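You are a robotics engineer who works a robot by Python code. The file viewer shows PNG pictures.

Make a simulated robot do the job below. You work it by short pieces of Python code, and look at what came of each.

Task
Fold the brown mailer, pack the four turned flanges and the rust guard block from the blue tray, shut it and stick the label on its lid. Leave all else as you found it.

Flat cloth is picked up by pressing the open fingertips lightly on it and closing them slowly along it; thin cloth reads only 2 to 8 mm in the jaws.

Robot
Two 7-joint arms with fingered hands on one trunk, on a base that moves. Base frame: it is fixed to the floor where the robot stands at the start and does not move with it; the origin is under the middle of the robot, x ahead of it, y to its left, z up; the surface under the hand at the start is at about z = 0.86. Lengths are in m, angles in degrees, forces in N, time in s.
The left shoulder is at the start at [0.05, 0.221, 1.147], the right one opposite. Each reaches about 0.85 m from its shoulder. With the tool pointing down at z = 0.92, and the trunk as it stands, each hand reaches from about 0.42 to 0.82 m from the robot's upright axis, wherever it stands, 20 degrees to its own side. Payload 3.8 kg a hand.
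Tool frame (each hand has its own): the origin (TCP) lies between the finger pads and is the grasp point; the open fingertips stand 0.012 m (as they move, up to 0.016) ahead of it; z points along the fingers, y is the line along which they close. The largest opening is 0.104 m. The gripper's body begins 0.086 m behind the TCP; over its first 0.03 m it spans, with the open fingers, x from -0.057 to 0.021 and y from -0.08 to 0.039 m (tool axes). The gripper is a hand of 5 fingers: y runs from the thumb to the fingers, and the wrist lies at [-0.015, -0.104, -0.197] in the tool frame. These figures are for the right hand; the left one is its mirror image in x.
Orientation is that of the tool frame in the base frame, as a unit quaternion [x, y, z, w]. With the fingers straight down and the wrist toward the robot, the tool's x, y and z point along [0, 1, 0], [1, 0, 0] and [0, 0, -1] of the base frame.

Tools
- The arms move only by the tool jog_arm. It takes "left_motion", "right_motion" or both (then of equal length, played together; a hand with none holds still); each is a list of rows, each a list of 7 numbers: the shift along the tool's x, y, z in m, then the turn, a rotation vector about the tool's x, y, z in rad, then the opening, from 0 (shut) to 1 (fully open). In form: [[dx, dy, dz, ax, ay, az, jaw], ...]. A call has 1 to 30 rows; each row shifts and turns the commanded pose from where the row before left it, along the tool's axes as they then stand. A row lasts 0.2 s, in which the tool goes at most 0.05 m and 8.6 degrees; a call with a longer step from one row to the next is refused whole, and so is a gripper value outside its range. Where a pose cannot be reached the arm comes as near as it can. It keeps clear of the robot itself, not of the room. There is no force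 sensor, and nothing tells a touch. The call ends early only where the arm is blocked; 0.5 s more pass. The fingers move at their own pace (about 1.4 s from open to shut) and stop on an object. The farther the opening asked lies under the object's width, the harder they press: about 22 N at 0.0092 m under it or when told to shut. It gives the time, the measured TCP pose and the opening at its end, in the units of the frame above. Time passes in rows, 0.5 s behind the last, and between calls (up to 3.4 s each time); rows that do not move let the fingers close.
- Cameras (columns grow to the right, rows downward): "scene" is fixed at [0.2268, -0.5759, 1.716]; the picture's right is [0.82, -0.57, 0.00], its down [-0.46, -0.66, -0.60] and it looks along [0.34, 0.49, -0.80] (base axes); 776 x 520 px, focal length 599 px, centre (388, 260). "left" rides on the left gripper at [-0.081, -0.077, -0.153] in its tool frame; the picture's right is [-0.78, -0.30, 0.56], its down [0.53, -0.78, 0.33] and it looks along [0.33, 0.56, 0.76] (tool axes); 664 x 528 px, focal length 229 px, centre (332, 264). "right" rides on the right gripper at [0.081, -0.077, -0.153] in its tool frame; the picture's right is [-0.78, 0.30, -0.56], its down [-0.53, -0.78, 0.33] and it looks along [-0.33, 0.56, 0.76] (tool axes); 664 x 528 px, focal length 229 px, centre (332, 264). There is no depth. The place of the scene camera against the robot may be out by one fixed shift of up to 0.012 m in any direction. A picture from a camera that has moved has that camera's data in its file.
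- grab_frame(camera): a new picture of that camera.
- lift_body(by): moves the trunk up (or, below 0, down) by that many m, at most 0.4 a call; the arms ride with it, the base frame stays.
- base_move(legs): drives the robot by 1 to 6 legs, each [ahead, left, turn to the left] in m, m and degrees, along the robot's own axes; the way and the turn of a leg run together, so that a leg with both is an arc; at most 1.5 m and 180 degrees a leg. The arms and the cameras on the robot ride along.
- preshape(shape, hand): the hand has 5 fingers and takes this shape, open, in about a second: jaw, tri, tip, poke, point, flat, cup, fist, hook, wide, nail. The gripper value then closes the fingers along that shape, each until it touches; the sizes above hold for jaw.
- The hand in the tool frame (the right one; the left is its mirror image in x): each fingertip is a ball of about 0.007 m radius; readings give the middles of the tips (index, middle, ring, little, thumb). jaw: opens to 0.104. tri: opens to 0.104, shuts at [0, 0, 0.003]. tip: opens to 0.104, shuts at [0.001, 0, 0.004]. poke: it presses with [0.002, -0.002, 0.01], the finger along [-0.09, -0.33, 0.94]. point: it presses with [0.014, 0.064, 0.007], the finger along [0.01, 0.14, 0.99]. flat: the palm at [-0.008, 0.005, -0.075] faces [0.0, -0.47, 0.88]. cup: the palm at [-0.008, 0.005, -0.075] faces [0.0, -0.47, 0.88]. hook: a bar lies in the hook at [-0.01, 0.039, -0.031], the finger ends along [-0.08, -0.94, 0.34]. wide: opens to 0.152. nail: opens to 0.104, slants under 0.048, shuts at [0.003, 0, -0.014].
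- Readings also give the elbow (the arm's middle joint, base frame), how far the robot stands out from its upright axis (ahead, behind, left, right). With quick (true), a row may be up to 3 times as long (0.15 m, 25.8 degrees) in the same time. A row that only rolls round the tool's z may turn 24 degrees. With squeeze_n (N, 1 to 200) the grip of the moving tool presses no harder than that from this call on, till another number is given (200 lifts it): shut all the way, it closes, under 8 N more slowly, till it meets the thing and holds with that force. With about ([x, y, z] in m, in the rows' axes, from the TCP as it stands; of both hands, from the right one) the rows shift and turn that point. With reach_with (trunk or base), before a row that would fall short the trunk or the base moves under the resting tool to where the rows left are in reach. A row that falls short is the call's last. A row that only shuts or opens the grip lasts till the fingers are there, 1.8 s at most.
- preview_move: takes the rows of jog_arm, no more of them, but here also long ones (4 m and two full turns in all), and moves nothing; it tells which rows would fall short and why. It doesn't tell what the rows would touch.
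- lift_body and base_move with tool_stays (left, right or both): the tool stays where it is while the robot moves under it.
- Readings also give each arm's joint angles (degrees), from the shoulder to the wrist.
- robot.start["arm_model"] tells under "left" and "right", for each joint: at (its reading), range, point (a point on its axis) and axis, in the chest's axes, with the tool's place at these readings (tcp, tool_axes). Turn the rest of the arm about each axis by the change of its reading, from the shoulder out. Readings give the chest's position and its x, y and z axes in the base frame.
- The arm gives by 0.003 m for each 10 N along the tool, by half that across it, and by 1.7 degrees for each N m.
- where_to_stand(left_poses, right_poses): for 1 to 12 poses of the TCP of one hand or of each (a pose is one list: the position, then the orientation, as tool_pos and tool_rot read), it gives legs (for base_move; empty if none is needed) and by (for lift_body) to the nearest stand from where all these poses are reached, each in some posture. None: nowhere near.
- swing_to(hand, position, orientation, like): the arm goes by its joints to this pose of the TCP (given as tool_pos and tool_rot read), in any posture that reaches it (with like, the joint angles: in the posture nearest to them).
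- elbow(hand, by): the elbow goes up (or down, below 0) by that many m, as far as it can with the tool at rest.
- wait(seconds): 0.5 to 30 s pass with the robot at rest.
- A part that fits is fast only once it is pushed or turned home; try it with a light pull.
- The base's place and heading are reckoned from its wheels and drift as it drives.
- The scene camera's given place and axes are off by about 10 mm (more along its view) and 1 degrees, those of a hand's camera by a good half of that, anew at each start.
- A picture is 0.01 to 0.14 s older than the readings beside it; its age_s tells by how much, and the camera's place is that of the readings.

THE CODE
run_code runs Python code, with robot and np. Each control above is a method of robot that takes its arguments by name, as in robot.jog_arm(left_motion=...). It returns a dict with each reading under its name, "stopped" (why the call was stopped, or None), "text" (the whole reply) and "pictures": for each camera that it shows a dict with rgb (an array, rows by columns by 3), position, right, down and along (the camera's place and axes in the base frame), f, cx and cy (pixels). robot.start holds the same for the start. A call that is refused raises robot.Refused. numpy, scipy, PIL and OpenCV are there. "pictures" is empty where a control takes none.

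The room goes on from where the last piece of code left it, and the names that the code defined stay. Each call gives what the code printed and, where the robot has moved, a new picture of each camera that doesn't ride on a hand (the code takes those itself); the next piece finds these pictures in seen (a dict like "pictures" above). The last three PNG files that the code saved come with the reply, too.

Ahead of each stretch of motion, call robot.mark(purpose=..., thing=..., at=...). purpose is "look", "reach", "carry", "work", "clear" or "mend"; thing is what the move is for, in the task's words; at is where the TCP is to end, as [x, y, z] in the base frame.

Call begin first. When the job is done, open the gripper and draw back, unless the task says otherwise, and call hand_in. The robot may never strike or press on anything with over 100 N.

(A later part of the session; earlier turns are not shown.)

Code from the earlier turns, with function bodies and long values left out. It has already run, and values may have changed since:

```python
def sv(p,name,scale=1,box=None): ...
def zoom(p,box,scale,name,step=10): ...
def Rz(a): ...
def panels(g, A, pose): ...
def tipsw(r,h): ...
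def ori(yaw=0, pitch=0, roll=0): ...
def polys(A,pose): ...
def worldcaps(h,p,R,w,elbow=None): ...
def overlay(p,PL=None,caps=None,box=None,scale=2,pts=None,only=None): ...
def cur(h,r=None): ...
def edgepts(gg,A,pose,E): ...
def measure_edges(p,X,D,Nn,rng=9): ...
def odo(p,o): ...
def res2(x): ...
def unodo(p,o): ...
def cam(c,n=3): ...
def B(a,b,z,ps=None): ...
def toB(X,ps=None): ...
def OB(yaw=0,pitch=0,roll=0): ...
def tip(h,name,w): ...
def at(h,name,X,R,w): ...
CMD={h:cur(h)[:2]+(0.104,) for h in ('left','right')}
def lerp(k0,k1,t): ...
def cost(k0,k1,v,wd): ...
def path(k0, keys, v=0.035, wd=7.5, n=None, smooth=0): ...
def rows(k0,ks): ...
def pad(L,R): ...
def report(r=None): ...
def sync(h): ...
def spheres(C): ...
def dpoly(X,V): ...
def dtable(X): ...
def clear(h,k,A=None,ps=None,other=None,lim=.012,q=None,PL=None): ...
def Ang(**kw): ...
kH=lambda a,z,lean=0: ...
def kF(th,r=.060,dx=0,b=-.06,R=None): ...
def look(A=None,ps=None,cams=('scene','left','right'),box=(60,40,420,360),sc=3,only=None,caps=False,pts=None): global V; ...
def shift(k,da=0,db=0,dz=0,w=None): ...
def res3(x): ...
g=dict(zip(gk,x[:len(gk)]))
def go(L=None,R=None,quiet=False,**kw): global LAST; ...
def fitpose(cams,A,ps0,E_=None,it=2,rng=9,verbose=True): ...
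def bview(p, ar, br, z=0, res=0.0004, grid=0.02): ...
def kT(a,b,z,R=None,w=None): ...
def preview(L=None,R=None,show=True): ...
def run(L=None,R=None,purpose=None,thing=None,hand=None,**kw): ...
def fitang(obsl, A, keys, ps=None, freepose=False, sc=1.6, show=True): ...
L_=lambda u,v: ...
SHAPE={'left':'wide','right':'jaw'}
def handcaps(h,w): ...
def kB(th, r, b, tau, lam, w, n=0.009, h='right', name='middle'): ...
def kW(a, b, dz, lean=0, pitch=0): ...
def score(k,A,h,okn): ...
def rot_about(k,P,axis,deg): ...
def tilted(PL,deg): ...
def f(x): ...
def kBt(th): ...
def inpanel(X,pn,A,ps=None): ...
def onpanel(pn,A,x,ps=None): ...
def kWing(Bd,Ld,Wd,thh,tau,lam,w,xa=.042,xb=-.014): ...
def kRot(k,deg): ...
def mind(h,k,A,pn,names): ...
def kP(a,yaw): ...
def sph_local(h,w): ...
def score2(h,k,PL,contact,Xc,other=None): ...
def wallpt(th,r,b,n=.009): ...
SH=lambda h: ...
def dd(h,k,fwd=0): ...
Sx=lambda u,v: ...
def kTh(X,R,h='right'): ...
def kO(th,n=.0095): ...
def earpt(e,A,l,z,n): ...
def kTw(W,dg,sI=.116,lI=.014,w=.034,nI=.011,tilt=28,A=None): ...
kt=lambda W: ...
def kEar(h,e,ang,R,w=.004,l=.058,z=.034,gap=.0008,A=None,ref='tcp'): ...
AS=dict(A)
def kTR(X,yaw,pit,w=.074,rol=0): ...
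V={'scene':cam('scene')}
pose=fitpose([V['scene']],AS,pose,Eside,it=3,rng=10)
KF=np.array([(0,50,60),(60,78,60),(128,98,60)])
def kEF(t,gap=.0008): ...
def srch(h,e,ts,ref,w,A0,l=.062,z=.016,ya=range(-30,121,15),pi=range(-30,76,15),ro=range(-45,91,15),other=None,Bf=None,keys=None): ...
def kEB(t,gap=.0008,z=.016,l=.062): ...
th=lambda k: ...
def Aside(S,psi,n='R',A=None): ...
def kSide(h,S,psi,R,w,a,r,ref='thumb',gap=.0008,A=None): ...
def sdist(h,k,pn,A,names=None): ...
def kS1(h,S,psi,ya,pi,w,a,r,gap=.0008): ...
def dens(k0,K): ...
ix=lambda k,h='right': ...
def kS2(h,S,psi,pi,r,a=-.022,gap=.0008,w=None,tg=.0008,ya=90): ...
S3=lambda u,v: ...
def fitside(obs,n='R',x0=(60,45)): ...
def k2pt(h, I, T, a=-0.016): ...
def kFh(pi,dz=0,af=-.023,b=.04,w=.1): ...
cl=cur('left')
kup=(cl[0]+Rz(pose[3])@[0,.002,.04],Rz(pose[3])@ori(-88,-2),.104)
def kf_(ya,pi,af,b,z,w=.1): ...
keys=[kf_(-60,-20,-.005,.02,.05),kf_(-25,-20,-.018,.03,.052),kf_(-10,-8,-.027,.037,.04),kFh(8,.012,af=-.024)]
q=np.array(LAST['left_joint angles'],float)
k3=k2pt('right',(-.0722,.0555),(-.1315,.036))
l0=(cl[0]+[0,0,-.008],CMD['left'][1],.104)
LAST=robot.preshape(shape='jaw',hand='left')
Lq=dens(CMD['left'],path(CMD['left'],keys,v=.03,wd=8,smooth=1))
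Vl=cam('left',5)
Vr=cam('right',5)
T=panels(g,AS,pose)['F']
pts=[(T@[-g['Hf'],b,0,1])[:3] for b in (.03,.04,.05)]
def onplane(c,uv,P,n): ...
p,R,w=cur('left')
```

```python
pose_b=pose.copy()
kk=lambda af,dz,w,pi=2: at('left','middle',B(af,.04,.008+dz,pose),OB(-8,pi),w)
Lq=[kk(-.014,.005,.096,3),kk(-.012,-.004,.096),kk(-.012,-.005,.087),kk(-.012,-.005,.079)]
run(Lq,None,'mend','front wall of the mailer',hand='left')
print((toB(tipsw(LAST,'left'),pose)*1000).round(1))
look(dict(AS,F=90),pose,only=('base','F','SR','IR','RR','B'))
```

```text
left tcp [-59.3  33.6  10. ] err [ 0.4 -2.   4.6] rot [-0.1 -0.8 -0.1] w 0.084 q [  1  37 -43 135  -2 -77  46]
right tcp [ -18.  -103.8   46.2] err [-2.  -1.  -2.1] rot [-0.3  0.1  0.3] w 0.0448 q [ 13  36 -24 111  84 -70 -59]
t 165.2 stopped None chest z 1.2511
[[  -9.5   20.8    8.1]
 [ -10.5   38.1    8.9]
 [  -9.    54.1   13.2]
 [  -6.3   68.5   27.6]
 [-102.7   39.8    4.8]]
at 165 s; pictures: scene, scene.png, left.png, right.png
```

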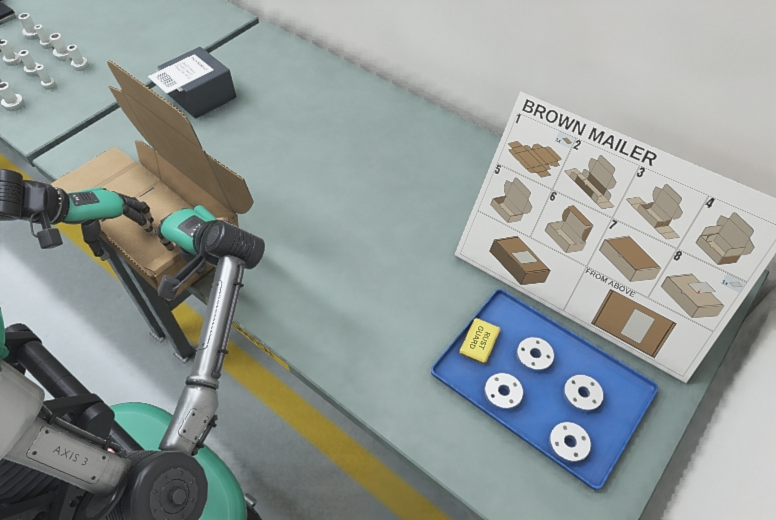

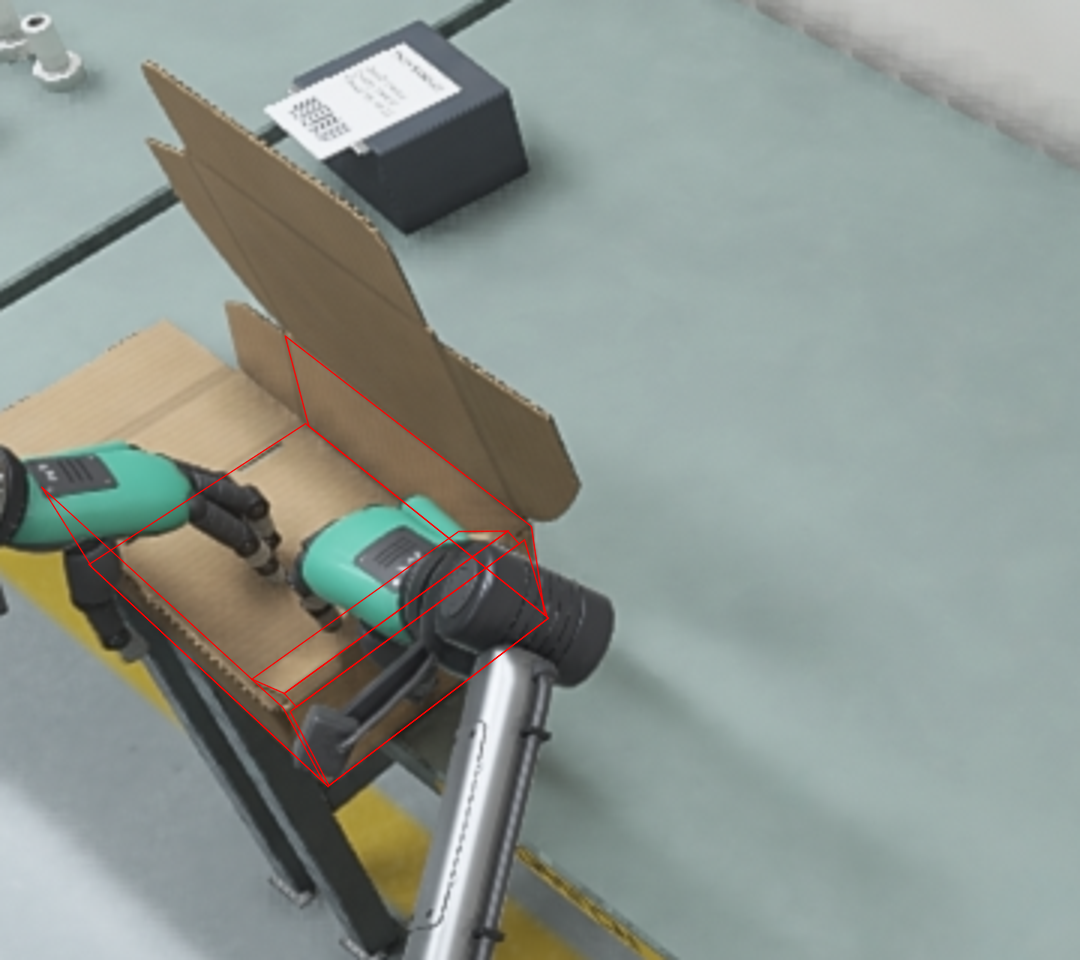

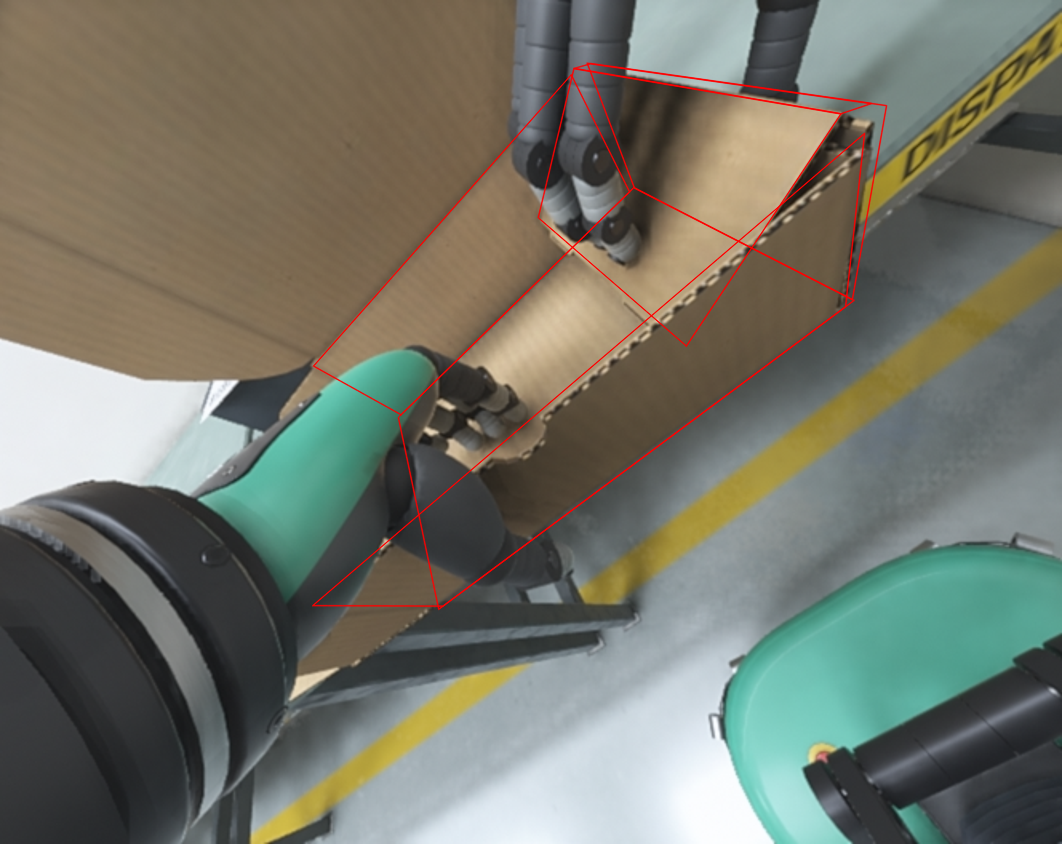

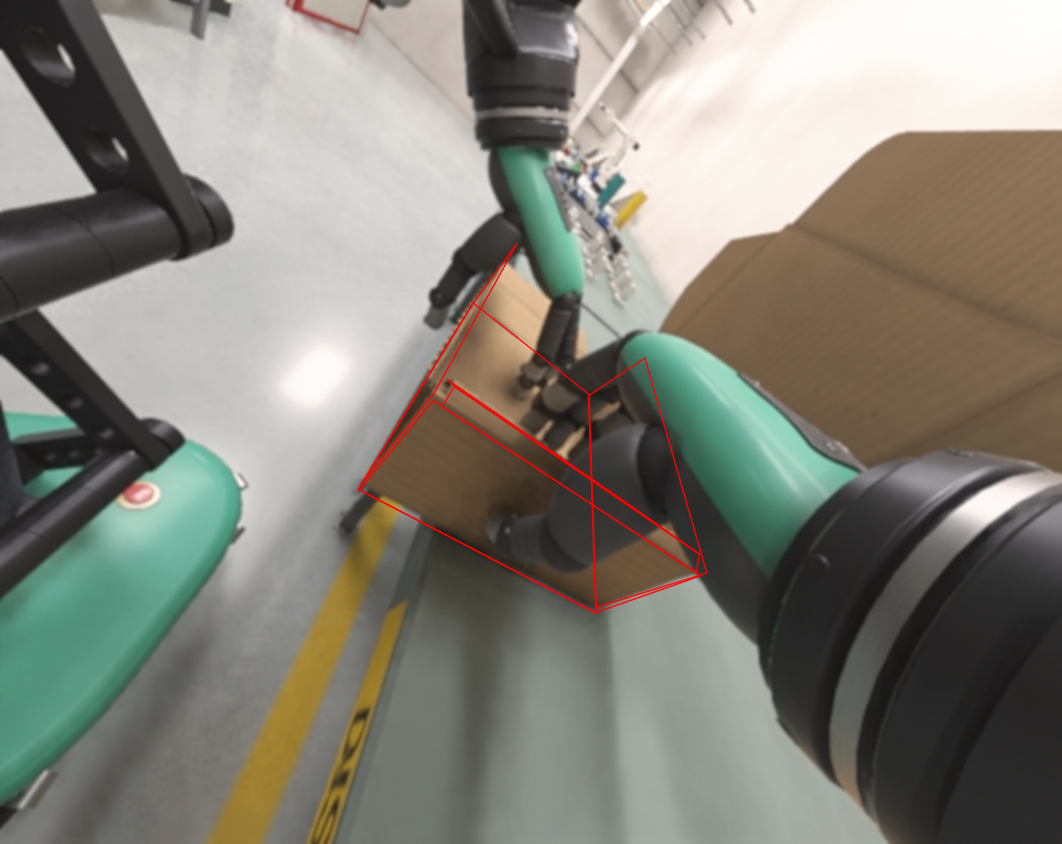

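```python
def kArc(h,ang,rad,zt,bt=.131):
    s=-1 if h=='right' else 1; t=np.radians(ang)
    return k2pt(h,(s*(.119-rad*np.sin(t)),.079+rad*np.cos(t)),(s*bt,zt))
Lq=[kk(-.012,-.005,.073)]*3
ka=kArc('right',125,.054,.035); kb=kArc('right',132,.0535,.034)
print(ix(ka),ka[2],ix(kb),kb[2])
run(Lq+[Lq[-1]],[CMD['right'],CMD['right'],lerp(CMD['right'],kb,.5),kb],'work','right inner wall of the mailer')
print((toB(tipsw(LAST,'right'),pose)*1000).round(1), LAST['right_fingertips'])
look(dict(Aside(90,142),F=90),pose,only=('base','F','SR','IR','RR','B'))
```

```text
[-22. -75.  48.] 0.0437 [-22. -79.  43.] 0.0386
left tcp [-56.1  33.9  10.3] err [ 0.6 -1.3  4.8] rot [-0.1 -0.7 -0.2] w 0.0671 q [  2  36 -43 135  -2 -77  45]
right tcp [ -17.  -105.6   42.3] err [-1.   0.1  1. ] rot [0.3 0.1 0.3] w 0.0409 q [ 17  36 -28 112  78 -72 -52]
t 166.8 stopped None chest z 1.2511
[[ -23.   -78.5   44. ]
 [  -6.5  -78.    44.5]
 [  11.1  -78.4   48.4]
 [  25.4  -82.5   59. ]
 [ -17.2 -131.1   33.7]] [[0.0058, 0.0269, 0.004], [-0.0107, 0.0274, 0.0036], [-0.0283, 0.0277, -0.0004], [-0.0425, 0.0258, -0.0117], [0.0003, -0.0267, 0.0031]]
at 167 s; pictures: scene, scene.png, left.png, right.png
```

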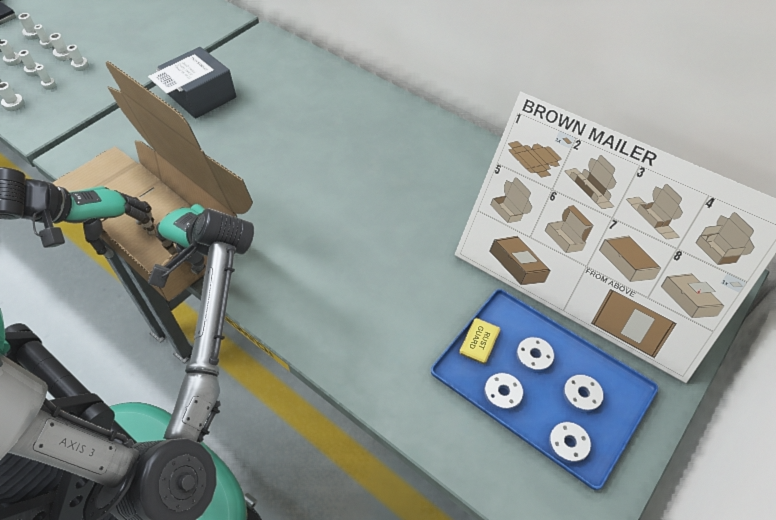

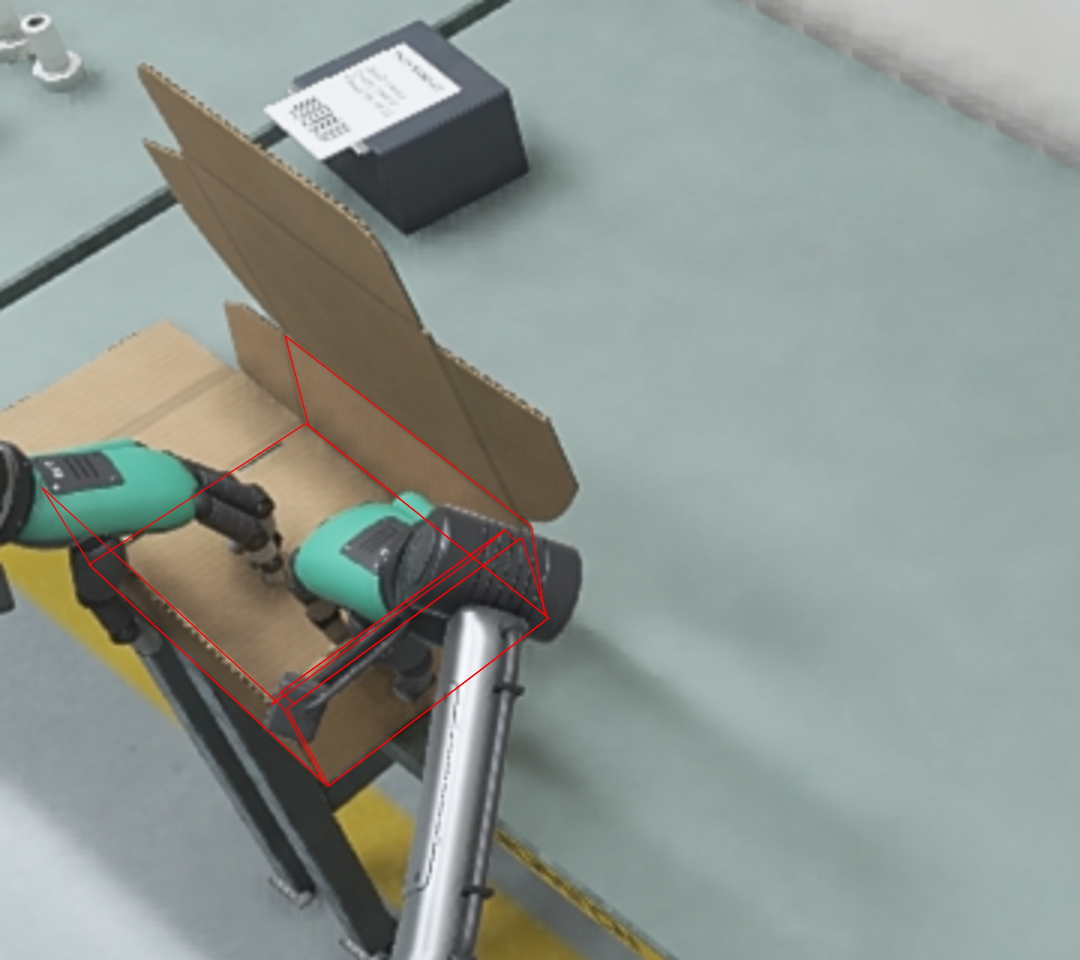

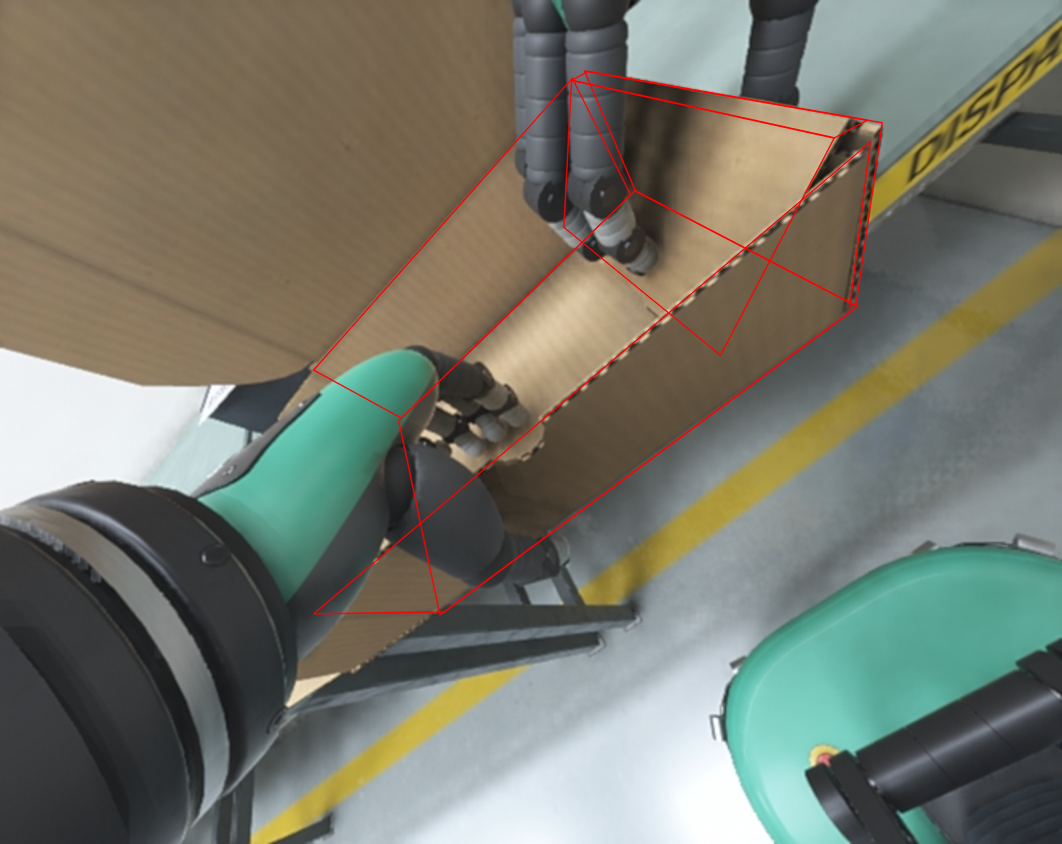

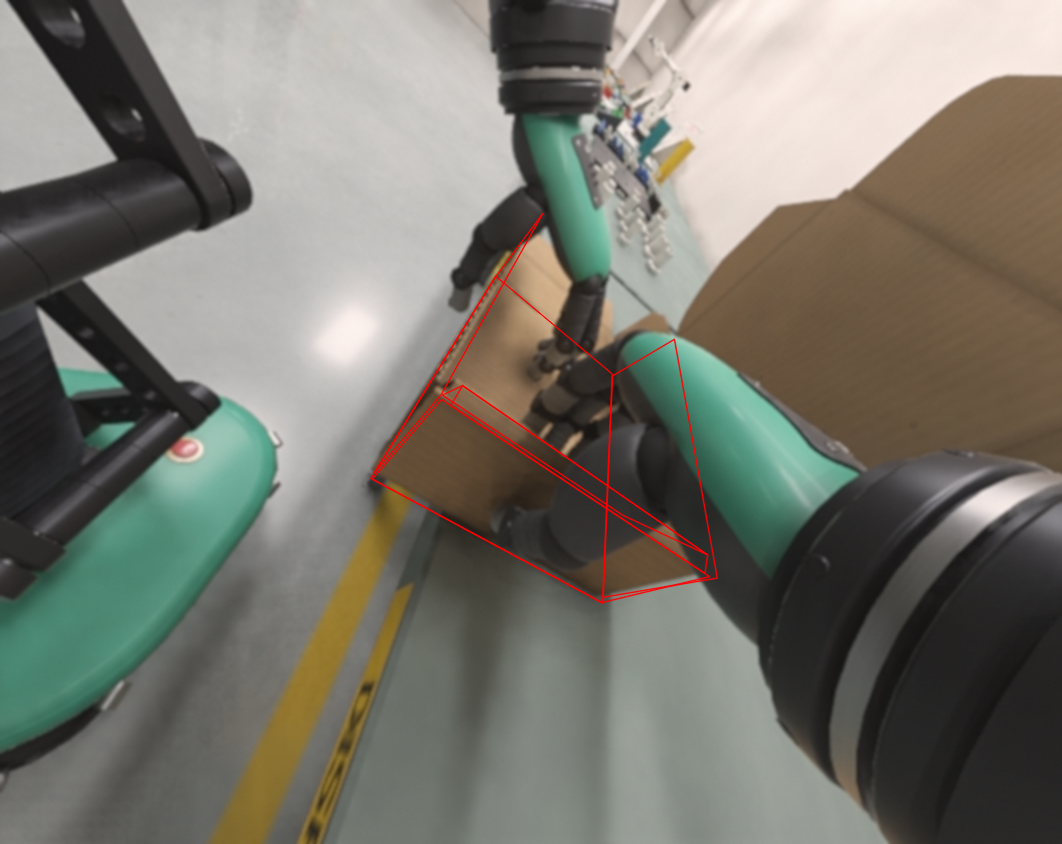

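```python
AS['F']=89
ka=kArc('right',138,.0535,.033); kb=kArc('right',144,.053,.032)
run(None,[ka,kb],'work','right inner wall of the mailer')
print((toB(tipsw(LAST,'right'),pose)*1000).round(1), LAST['right_fingertips'],kb[2])
look(dict(Aside(90,155),F=90),pose,only=('base','F','SR','IR','RR','B'),cams=('scene','left'))
zoom(V['left'],(480,50,580,150),9,'a.png')
```

```text
left tcp [-55.9  34.1  10.5] err [ 0.8 -1.   5. ] rot [-0.1 -0.8 -0.3] w 0.0692 q [  2  36 -43 134  -2 -77  45]
right tcp [ -17.3 -108.2   40.5] err [-1.3  1.6  3.7] rot [ 0.5 -0.3  0.4] w 0.0397 q [ 19  36 -30 113  74 -74 -49]
t 167.7 stopped None chest z 1.2512
[[ -24.   -80.    40.6]
 [  -6.8  -80.    40. ]
 [  10.8  -80.6   44.9]
 [  24.9  -84.    55.9]
 [ -17.2 -131.5   34.9]] [[0.0065, 0.028, 0.0038], [-0.0107, 0.0278, 0.0044], [-0.0283, 0.0277, -0.0004], [-0.0425, 0.0258, -0.0117], [0.0001, -0.0239, 0.0023]] 0.0293
at 168 s; pictures: scene, scene.png, left.png, a.png
```

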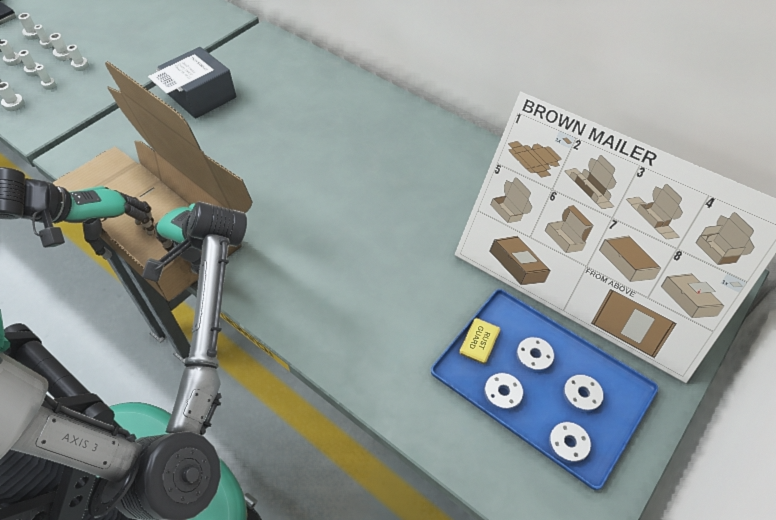

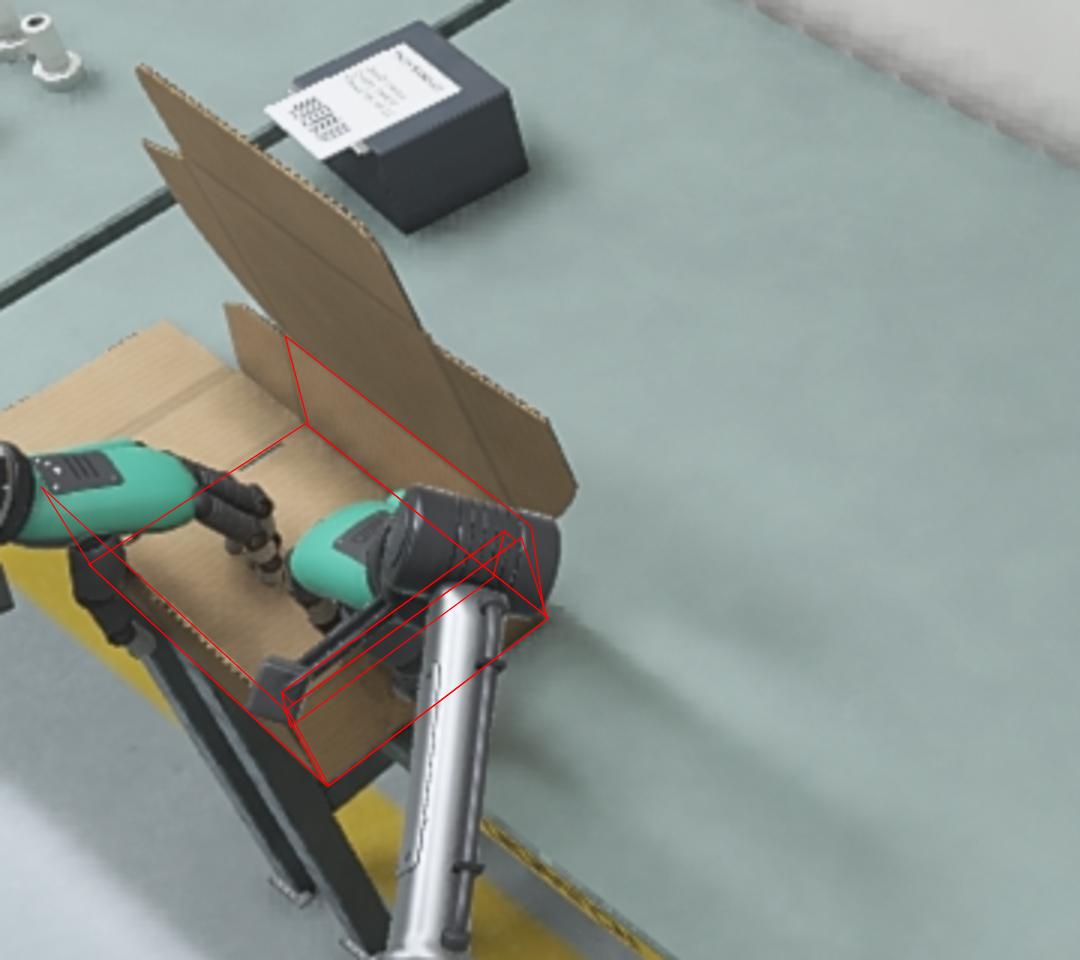

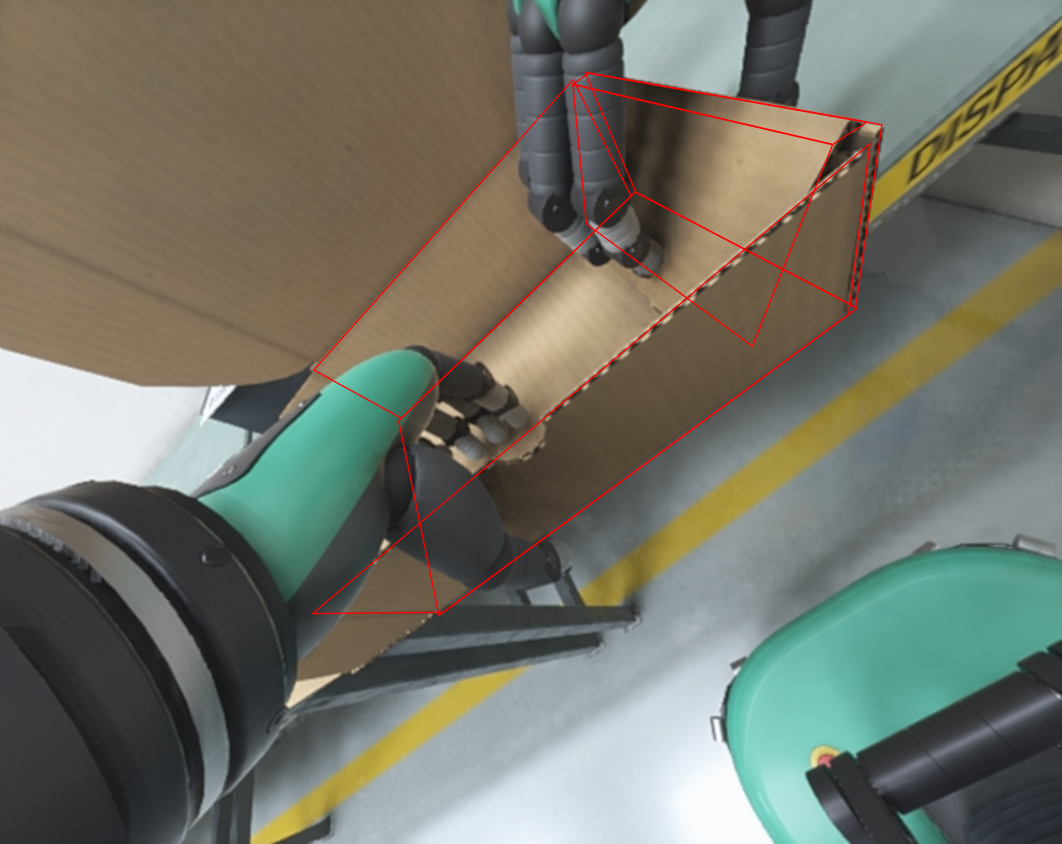

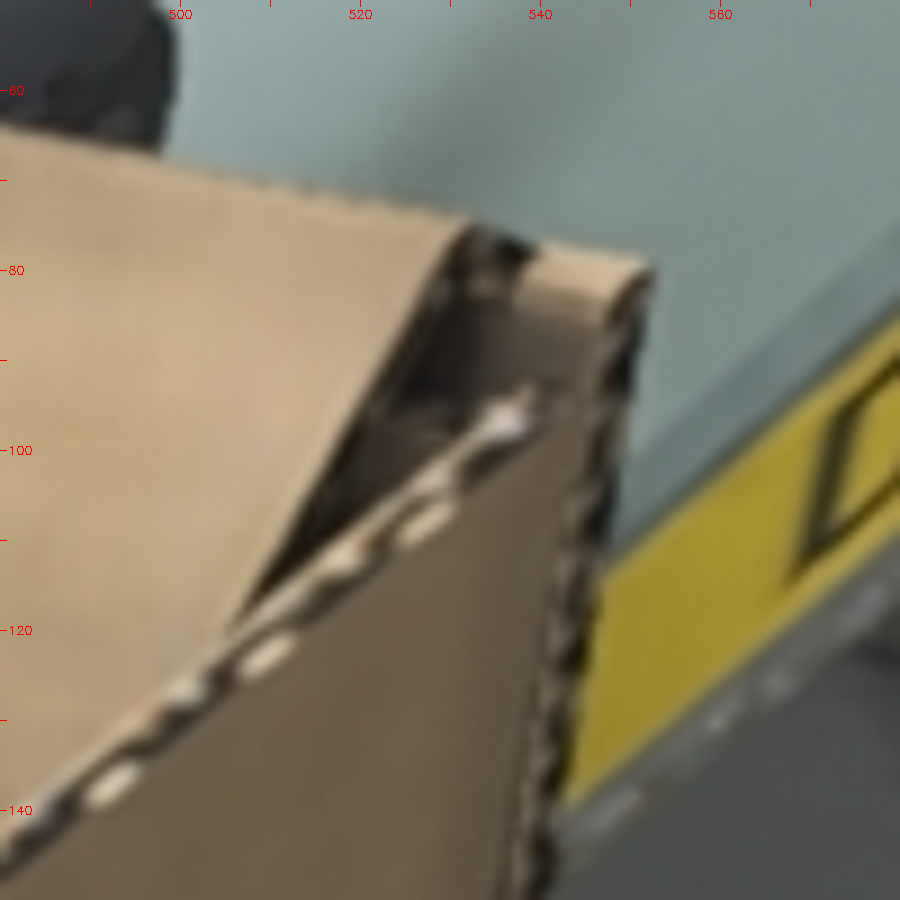

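```python
def kFix(h,ang,rad,pi,w):
    s=-1 if h=='right' else 1; t=np.radians(ang)
    return at(h,'index',B(-.022,s*(.119-rad*np.sin(t)),.079+rad*np.cos(t),pose),OB(-s*90,pi),w)
Ra=[kFix('right',134,.0545,7,.044),kFix('right',139,.054,6,.044),kFix('right',144,.0535,5,.044)]
print([ix(k) for k in Ra])
run(None,Ra,'work','right inner wall of the mailer')
print((toB(tipsw(LAST,'right'),pose)*1000).round(1), LAST['right_fingertips'])
look(dict(Aside(88,155),F=90),pose,only=('base','F','SR','IR','RR','B'),cams=('scene','left'))
zoom(V['left'],(480,50,580,150),9,'a.png')
```

```text
[array([-22., -80.,  41.]), array([-22., -84.,  38.]), array([-22., -88.,  36.])]
left tcp [-55.9  34.2  10.5] err [ 0.8 -0.9  5. ] rot [-0.1 -0.8 -0.3] w 0.0683 q [  2  36 -43 134  -2 -77  45]
right tcp [ -17.3 -112.7   41.8] err [-1.3  4.   5.1] rot [ 0.9 -0.   0.5] w 0.0461 q [ 20  37 -31 113  73 -76 -48]
t 168.8 stopped None chest z 1.2511
[[ -23.8  -79.7   41.5]
 [  -6.1  -79.2   41.6]
 [  10.1  -81.2   44.7]
 [  25.8  -86.    56.4]
 [ -17.8 -138.    36.9]] [[0.0062, 0.0329, 0.0037], [-0.0115, 0.0332, 0.0036], [-0.0277, 0.0314, 0.0003], [-0.0433, 0.0277, -0.0118], [0.0007, -0.0256, 0.0023]]
at 169 s; pictures: scene, scene.png, left.png, a.png
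```

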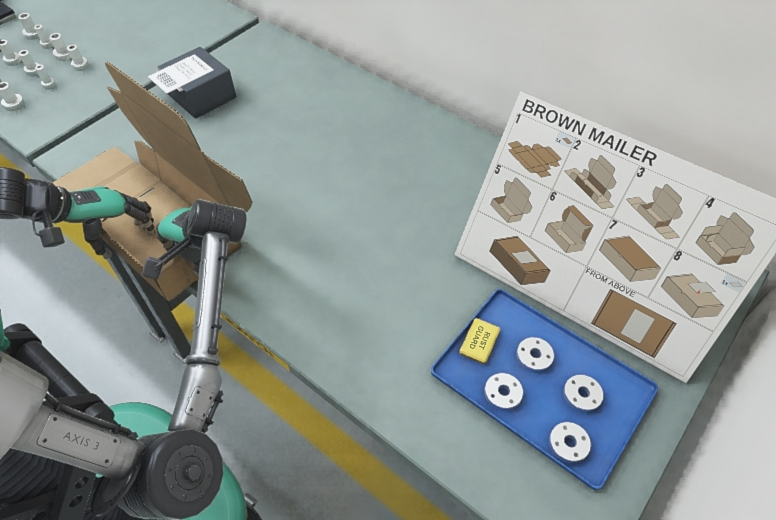

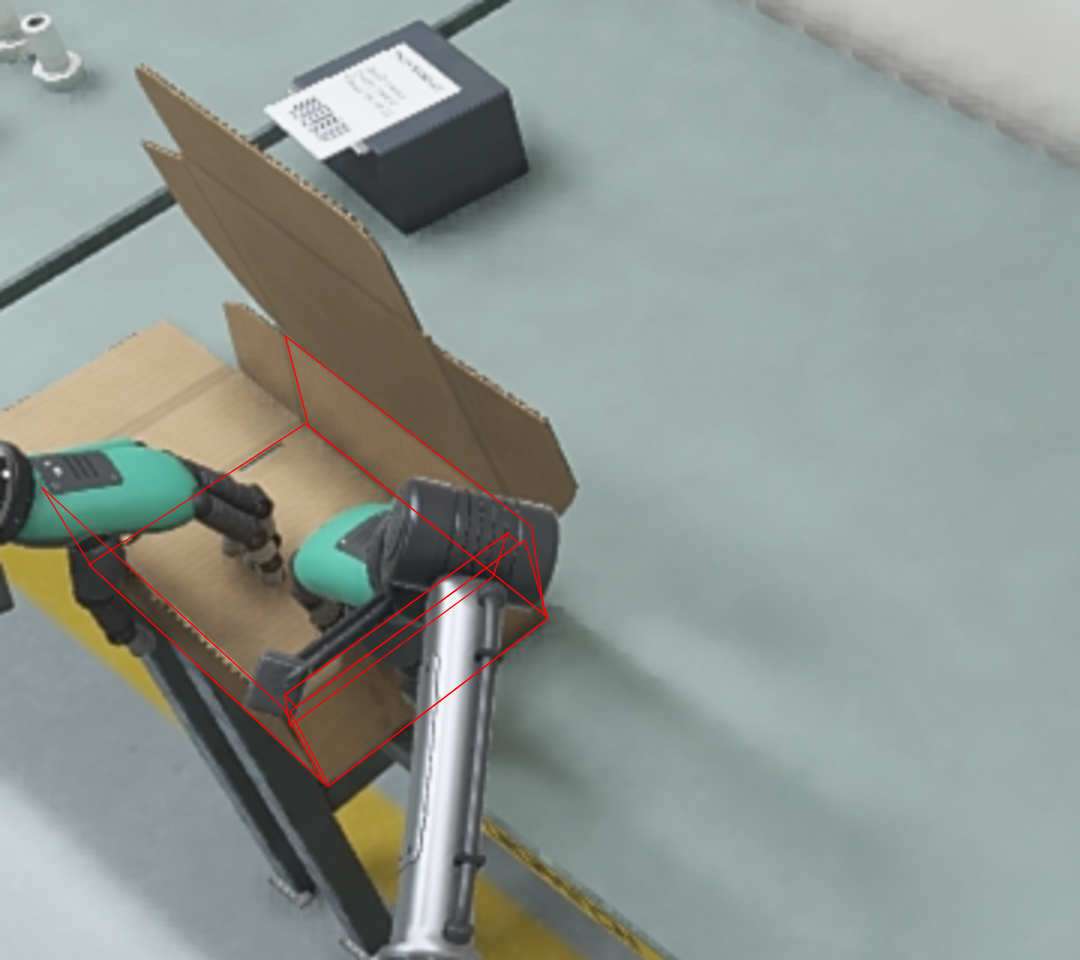

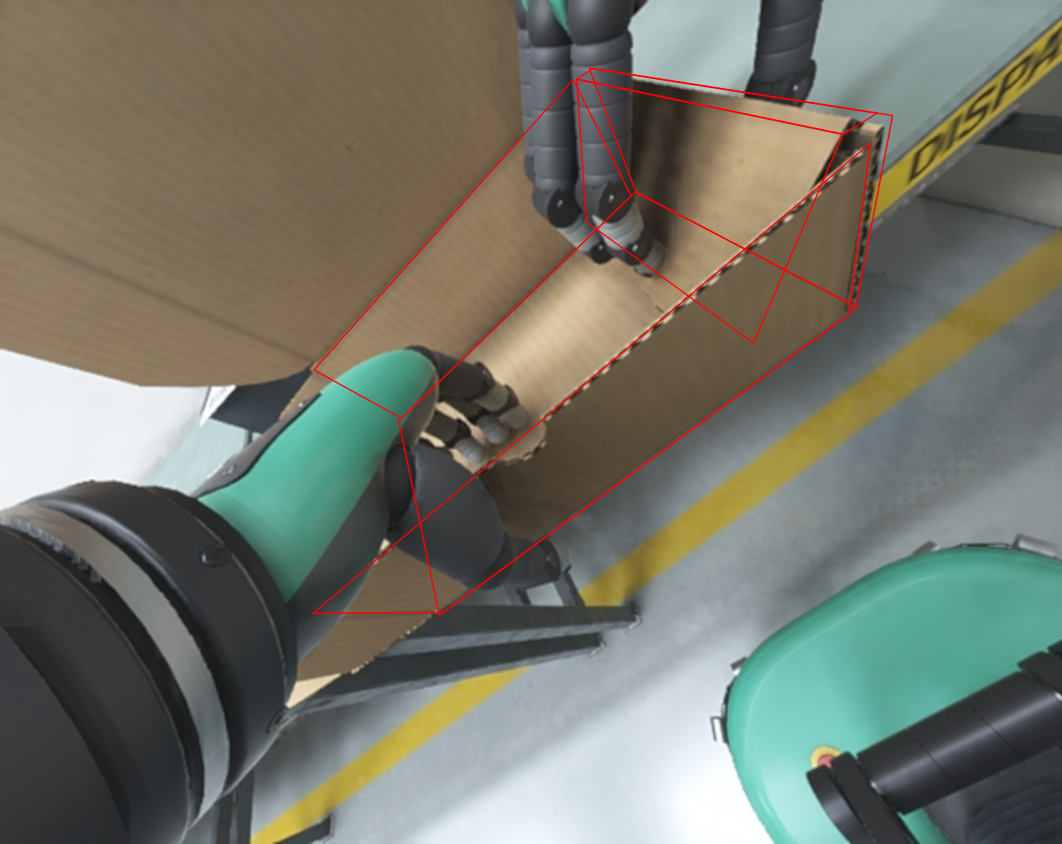

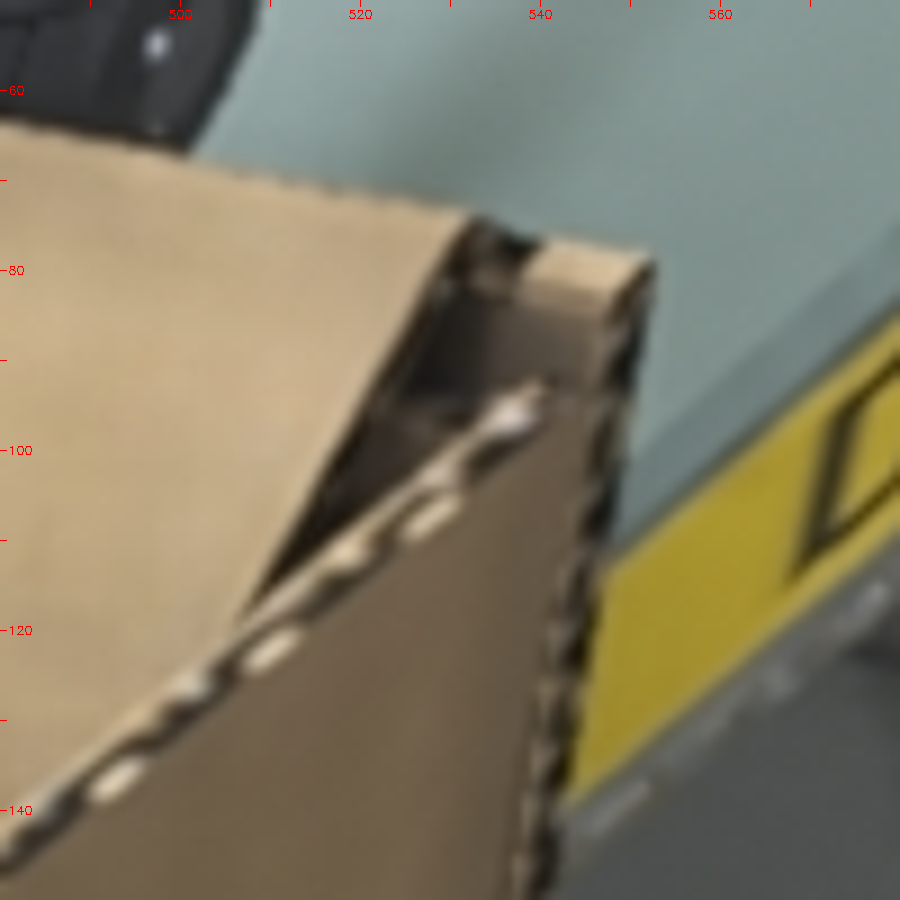

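```python
AS.update(Aside(90,143)); AS.update(F=83,B=82.5,LID=13)
def kEFL(t,gap=.0008):
    return kEar('left','EFL',t,OB(-np.interp(t,KF[:,0],KF[:,1]),60),w=.074,l=.056,z=.026,gap=gap,A=dict(AS,F=np.interp(t,[0,20,90,128],[83,85,83,83])),ref='thumb')
thl=lambda k:(toB(k[0]+k[1]@tip('left','thumb',k[2]),pose)*1000).round()
kR=kArc('right',144,.053,.032); kR=shift(kR,-.001,.0015,.001,.031)
kpre=kEFL(0,.010)[0]
l1=kk(-.014,.008,.082,4)
m1=at('left','thumb',B(-.118,.075,.012,pose),OB(-18,28),.08)
m2=at('left','thumb',B(-.116,.135,.022,pose),OB(-38,52),.076)
Lq=dens(CMD['left'],[CMD['left'],l1]+path(l1,[m1,m2,kpre],v=.035,wd=8,smooth=1))
q=np.array(LAST['left_joint angles'],float)
for k in Lq: print(thl(k),clear('left',k,AS,other=kR,q=q,lim=.015))
for t in (0,14,28,42,56,70,84,98,112,130):
    k,A,nm=kEFL(t); print(t,nm,thl(k),clear('left',k,A,other=kR,q=q,lim=.015))
preview(Lq+[kEFL(t)[0] for t in (0,14,28,42,56,70,84,98,112,130)])
```

```text
[-100.   41.    2.] q[2, 36, -43, 134, -1, -77, 45] base:index3,-4 F:thumb0,-16 table:index3,-2
[-111.   42.   11.] q[1, 38, -43, 137, -4, -77, 47] base:index3,9 F:thumb0,-8 table:index3,11
[-114.   53.   11.] q[-5, 45, -42, 140, -10, -66, 51] F:thumb0,3
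[-116.   63.   11.] q[-11, 52, -41, 142, -19, -55, 58] F:thumb0,12
[-117.   74.   12.] q[-17, 60, -39, 142, -31, -44, 69] 
[-118.   88.   13.] q[-24, 67, -34, 141, -49, -36, 87] 
[-118.  103.   16.] q[-29, 74, -31, 138, -74, -32, 114] 
[-117.  118.   18.] q[-23, 82, -39, 134, -96, -38, 139] 
[-114.  135.   21.] q[-15, 86, -48, 128, -113, -44, 157] 
[-109.  154.   23.] q[-2, 87, -59, 121, -127, -51, 172] 
[-101.  176.   24.] q[95, 80, -147, 115, -125, -67, 172] UNREACH 102mm 16deg EFL:thumb3,10
0 thumb3 [-92. 176.  25.] q[96, 79, -147, 114, -124, -67, 172] UNREACH 104mm 16deg EFL:thumb3,1
14 thumb3 [-77. 176.  26.] q[82, 74, -147, 109, -125, -67, 172] UNREACH 27mm 7deg EFL:thumb3,1
28 thumb3 [-64. 173.  28.] q[82, 69, -147, 106, -126, -69, 172] UNREACH 39mm 10deg EFL:thumb3,1
42 thumb3 [-52. 166.  29.] q[83, 65, -147, 104, -127, -70, 172] UNREACH 49mm 13deg EFL:thumb3,1
56 thumb3 [-42. 157.  30.] q[83, 60, -147, 101, -129, -71, 172] UNREACH 58mm 16deg EFL:thumb3,1
70 thumb3 [-34. 146.  31.] q[83, 57, -147, 100, -130, -72, 172] UNREACH 64mm 18deg EFL:thumb3,1
84 thumb3 [-29. 133.  32.] q[83, 54, -147, 99, -130, -72, 172] UNREACH 67mm 20deg EFL:thumb3,1
98 thumb3 [-28. 120.  33.] q[84, 52, -147, 98, -131, -72, 172] UNREACH 70mm 21deg EFL:thumb3,1
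112 thumb3 [-29. 106.  32.] q[84, 49, -147, 98, -133, -72, 172] UNREACH 73mm 22deg EFL:thumb3,1
130 thumb3 [-36.  90.  32.] q[83, 46, -147, 97, -135, -72, 172] UNREACH 75mm 23deg EFL:thumb3,1
preview(21 rows): every row is in reach
at 169 s; pictures: scene
```

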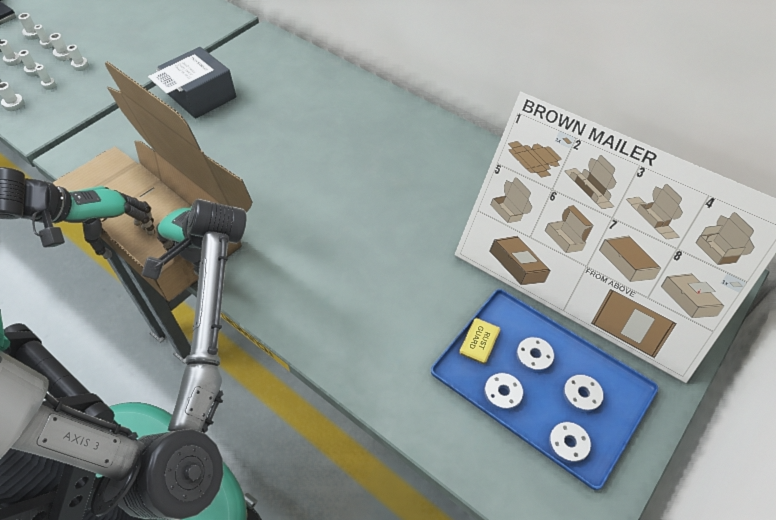

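```python
m1=at('left','thumb',B(-.118,.10,.016,pose),OB(-36,10),.082)
m2=at('left','thumb',B(-.116,.155,.024,pose),OB(-52,40),.076)
Lq=dens(CMD['left'],[CMD['left'],l1]+path(l1,[m1,m2,kpre],v=.035,wd=8,smooth=1))
q=np.array(LAST['left_joint angles'],float)
for k in Lq: print(thl(k),clear('left',k,AS,other=kR,q=q,lim=.015))
for t in (0,28,56,84,112,130):
    k,A,nm=kEFL(t); print(t,nm,thl(k),clear('left',k,A,other=kR,q=q,lim=.015))
preview(Lq+[kEFL(t)[0] for t in (0,14,28,42,56,70,84,98,112,130)])
```

```text
[-100.   41.    2.] q[2, 36, -43, 134, -1, -77, 45] base:index3,-4 F:thumb0,-16 table:index3,-2
[-111.   42.   11.] q[1, 38, -43, 137, -4, -77, 47] base:index3,9 F:thumb0,-8 table:index3,11
[-113.   58.   13.] q[0, 45, -41, 139, 2, -69, 44] base:middle3,13 F:thumb0,-3 table:middle3,15
[-116.   72.   14.] q[-1, 53, -40, 140, 8, -60, 41] F:thumb0,1
[-117.   87.   15.] q[-1, 62, -39, 141, 14, -50, 38] F:thumb0,4
[-118.  102.   16.] q[-5, 71, -36, 141, 14, -35, 40] F:thumb0,9
[-118.  117.   17.] q[-10, 80, -33, 139, 8, -20, 46] F:thumb0,14 EFL:thumb0,14
[-118.  129.   19.] q[-38, 82, -8, 137, -21, -7, 73] F:index1,12
[-117.  140.   21.] q[-52, 71, 8, 133, -29, 8, 73] F:index2,9
[-115.  151.   22.] q[-51, 59, 10, 129, -35, 22, 72] F:index3,10
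[-112.  161.   23.] q[-47, 48, 12, 124, -37, 36, 70] F:index3,11
[-107.  168.   23.] q[-43, 39, 13, 118, -37, 47, 67] 
[-101.  176.   24.] q[-39, 32, 13, 112, -35, 56, 65] EFL:thumb3,10
0 thumb3 [-92. 176.  25.] q[-37, 32, 13, 112, -37, 56, 67] EFL:thumb3,1
28 thumb3 [-64. 173.  28.] q[-23, 41, 4, 102, -35, 64, 71] EFL:thumb3,1
56 thumb3 [-42. 157.  30.] q[-6, 46, -10, 92, -34, 73, 73] EFL:thumb3,1
84 thumb3 [-29. 133.  32.] q[7, 46, -21, 86, -34, 78, 74] EFL:thumb3,1
112 thumb3 [-29. 106.  32.] q[16, 45, -31, 82, -34, 82, 75] EFL:thumb3,1
130 thumb3 [-36.  90.  32.] q[20, 45, -37, 82, -33, 83, 74] EFL:thumb3,1
preview(23 rows): every row is in reach
at 169 s; pictures: scene
```

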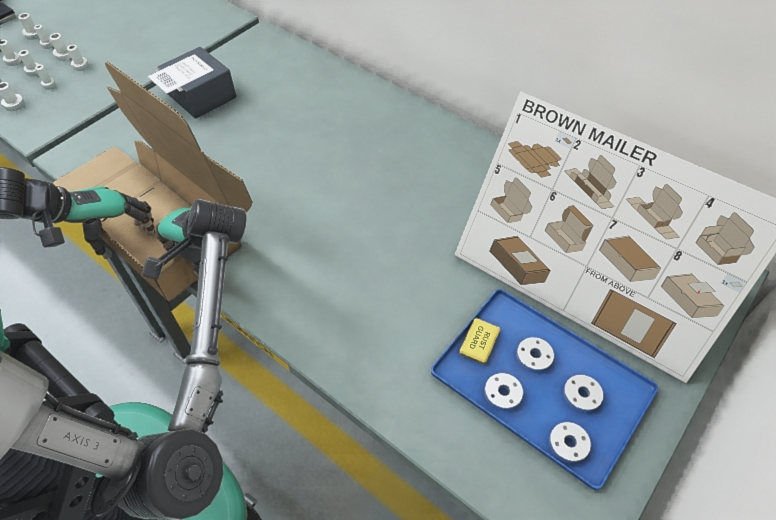

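```python
KFL=np.array([[0,60],[60,80],[130,98]])
def kEFL(t,gap=.0008):
    return kEar('left','EFL',t,OB(-np.interp(t,KFL[:,0],KFL[:,1]),60),w=.074,l=.058,z=.026,gap=gap,A=dict(AS,F=np.interp(t,[0,20,90,128],[83,85,83,83])),ref='thumb')
kpre=kEFL(0,.010)[0]
m1=at('left','thumb',B(-.125,.11,.02,pose),OB(-45,0),.082)
m2=at('left','thumb',B(-.118,.175,.035,pose),OB(-64,32),.076)
Lq=dens(CMD['left'],[CMD['left'],l1]+path(l1,[m1,m2,kpre],v=.035,wd=8,smooth=1))
q=np.array(LAST['left_joint angles'],float)
for k in Lq: print(thl(k),clear('left',k,AS,other=kR,q=q,lim=.015))
for t in (0,14,28,56,84,112,130):
    k,A,nm=kEFL(t); print(t,nm,thl(k),clear('left',k,A,other=kR,q=q,lim=.015))
preview(Lq+[kEFL(t)[0] for t in (0,14,28,42,56,70,84,98,112,130)])
```

```text
[-100.   41.    2.] q[2, 36, -43, 134, -1, -77, 45] base:index3,-4 F:thumb0,-16 table:index3,-2
[-111.   42.   11.] q[1, 38, -43, 137, -4, -77, 47] base:index3,9 F:thumb0,-8 table:index3,11
[-115.   57.   13.] q[1, 44, -42, 138, 5, -72, 42] base:index3,10 F:thumb0,-4 table:index3,11
[-119.   71.   15.] q[3, 51, -41, 139, 13, -66, 37] base:index3,10 F:thumb0,-1 table:index3,12
[-121.   85.   17.] q[5, 57, -41, 139, 22, -61, 31] base:index3,11 F:thumb0,2 table:index3,12
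[-123.  100.   19.] q[6, 64, -41, 139, 30, -53, 25] base:middle3,14 F:thumb0,6
[-124.  116.   21.] q[5, 73, -40, 139, 39, -40, 18] F:index1,8 EFL:thumb0,13
[-124.  132.   24.] q[5, 82, -41, 138, 51, -26, 7] F:index1,3
[-122.  145.   27.] q[5, 89, -43, 136, 77, -10, -21] F:index2,1
[-121.  158.   30.] q[30, 93, -71, 132, 160, -12, -106] F:index2,-1
[-118.  167.   31.] q[107, 98, -147, 128, 164, -23, -116] F:index3,-1
[-115.  175.   31.] q[109, 104, -147, 126, 164, -33, -119] UNREACH 13mm 2deg F:index3,5 EFL:index3,12
[-111.  177.   29.] q[110, 110, -147, 125, 164, -39, -120] UNREACH 31mm 4deg F:index3,11 EFL:index3,14
[-106.  177.   26.] q[112, 117, -147, 125, 164, -45, -121] UNREACH 49mm 7deg EFL:thumb3,15
[-101.  178.   24.] q[114, 123, -147, 124, 164, -51, -120] UNREACH 68mm 10deg EFL:thumb3,10
0 thumb3 [-92. 178.  25.] q[115, 122, -147, 124, 164, -50, -119] UNREACH 70mm 10deg EFL:thumb3,1
14 thumb3 [-77. 178.  27.] q[117, 118, -147, 122, 164, -51, -117] UNREACH 75mm 11deg EFL:thumb3,1
28 thumb3 [-63. 175.  28.] q[118, 114, -147, 121, 164, -53, -116] UNREACH 81mm 12deg EFL:thumb3,1
56 thumb3 [-40. 159.  30.] q[119, 106, -147, 120, 164, -54, -114] UNREACH 95mm 15deg EFL:thumb3,1
84 thumb3 [-27. 133.  33.] q[120, 100, -147, 121, 164, -54, -114] UNREACH 107mm 18deg EFL:thumb3,1
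112 thumb3 [-28. 105.  33.] q[119, 95, -147, 122, 164, -54, -115] UNREACH 116mm 20deg EFL:thumb3,1
130 thumb3 [-35.  88.  32.] q[117, 92, -147, 123, 164, -55, -117] UNREACH 120mm 21deg EFL:thumb3,1
preview(25 rows): every row is in reach
at 169 s; pictures: scene
```

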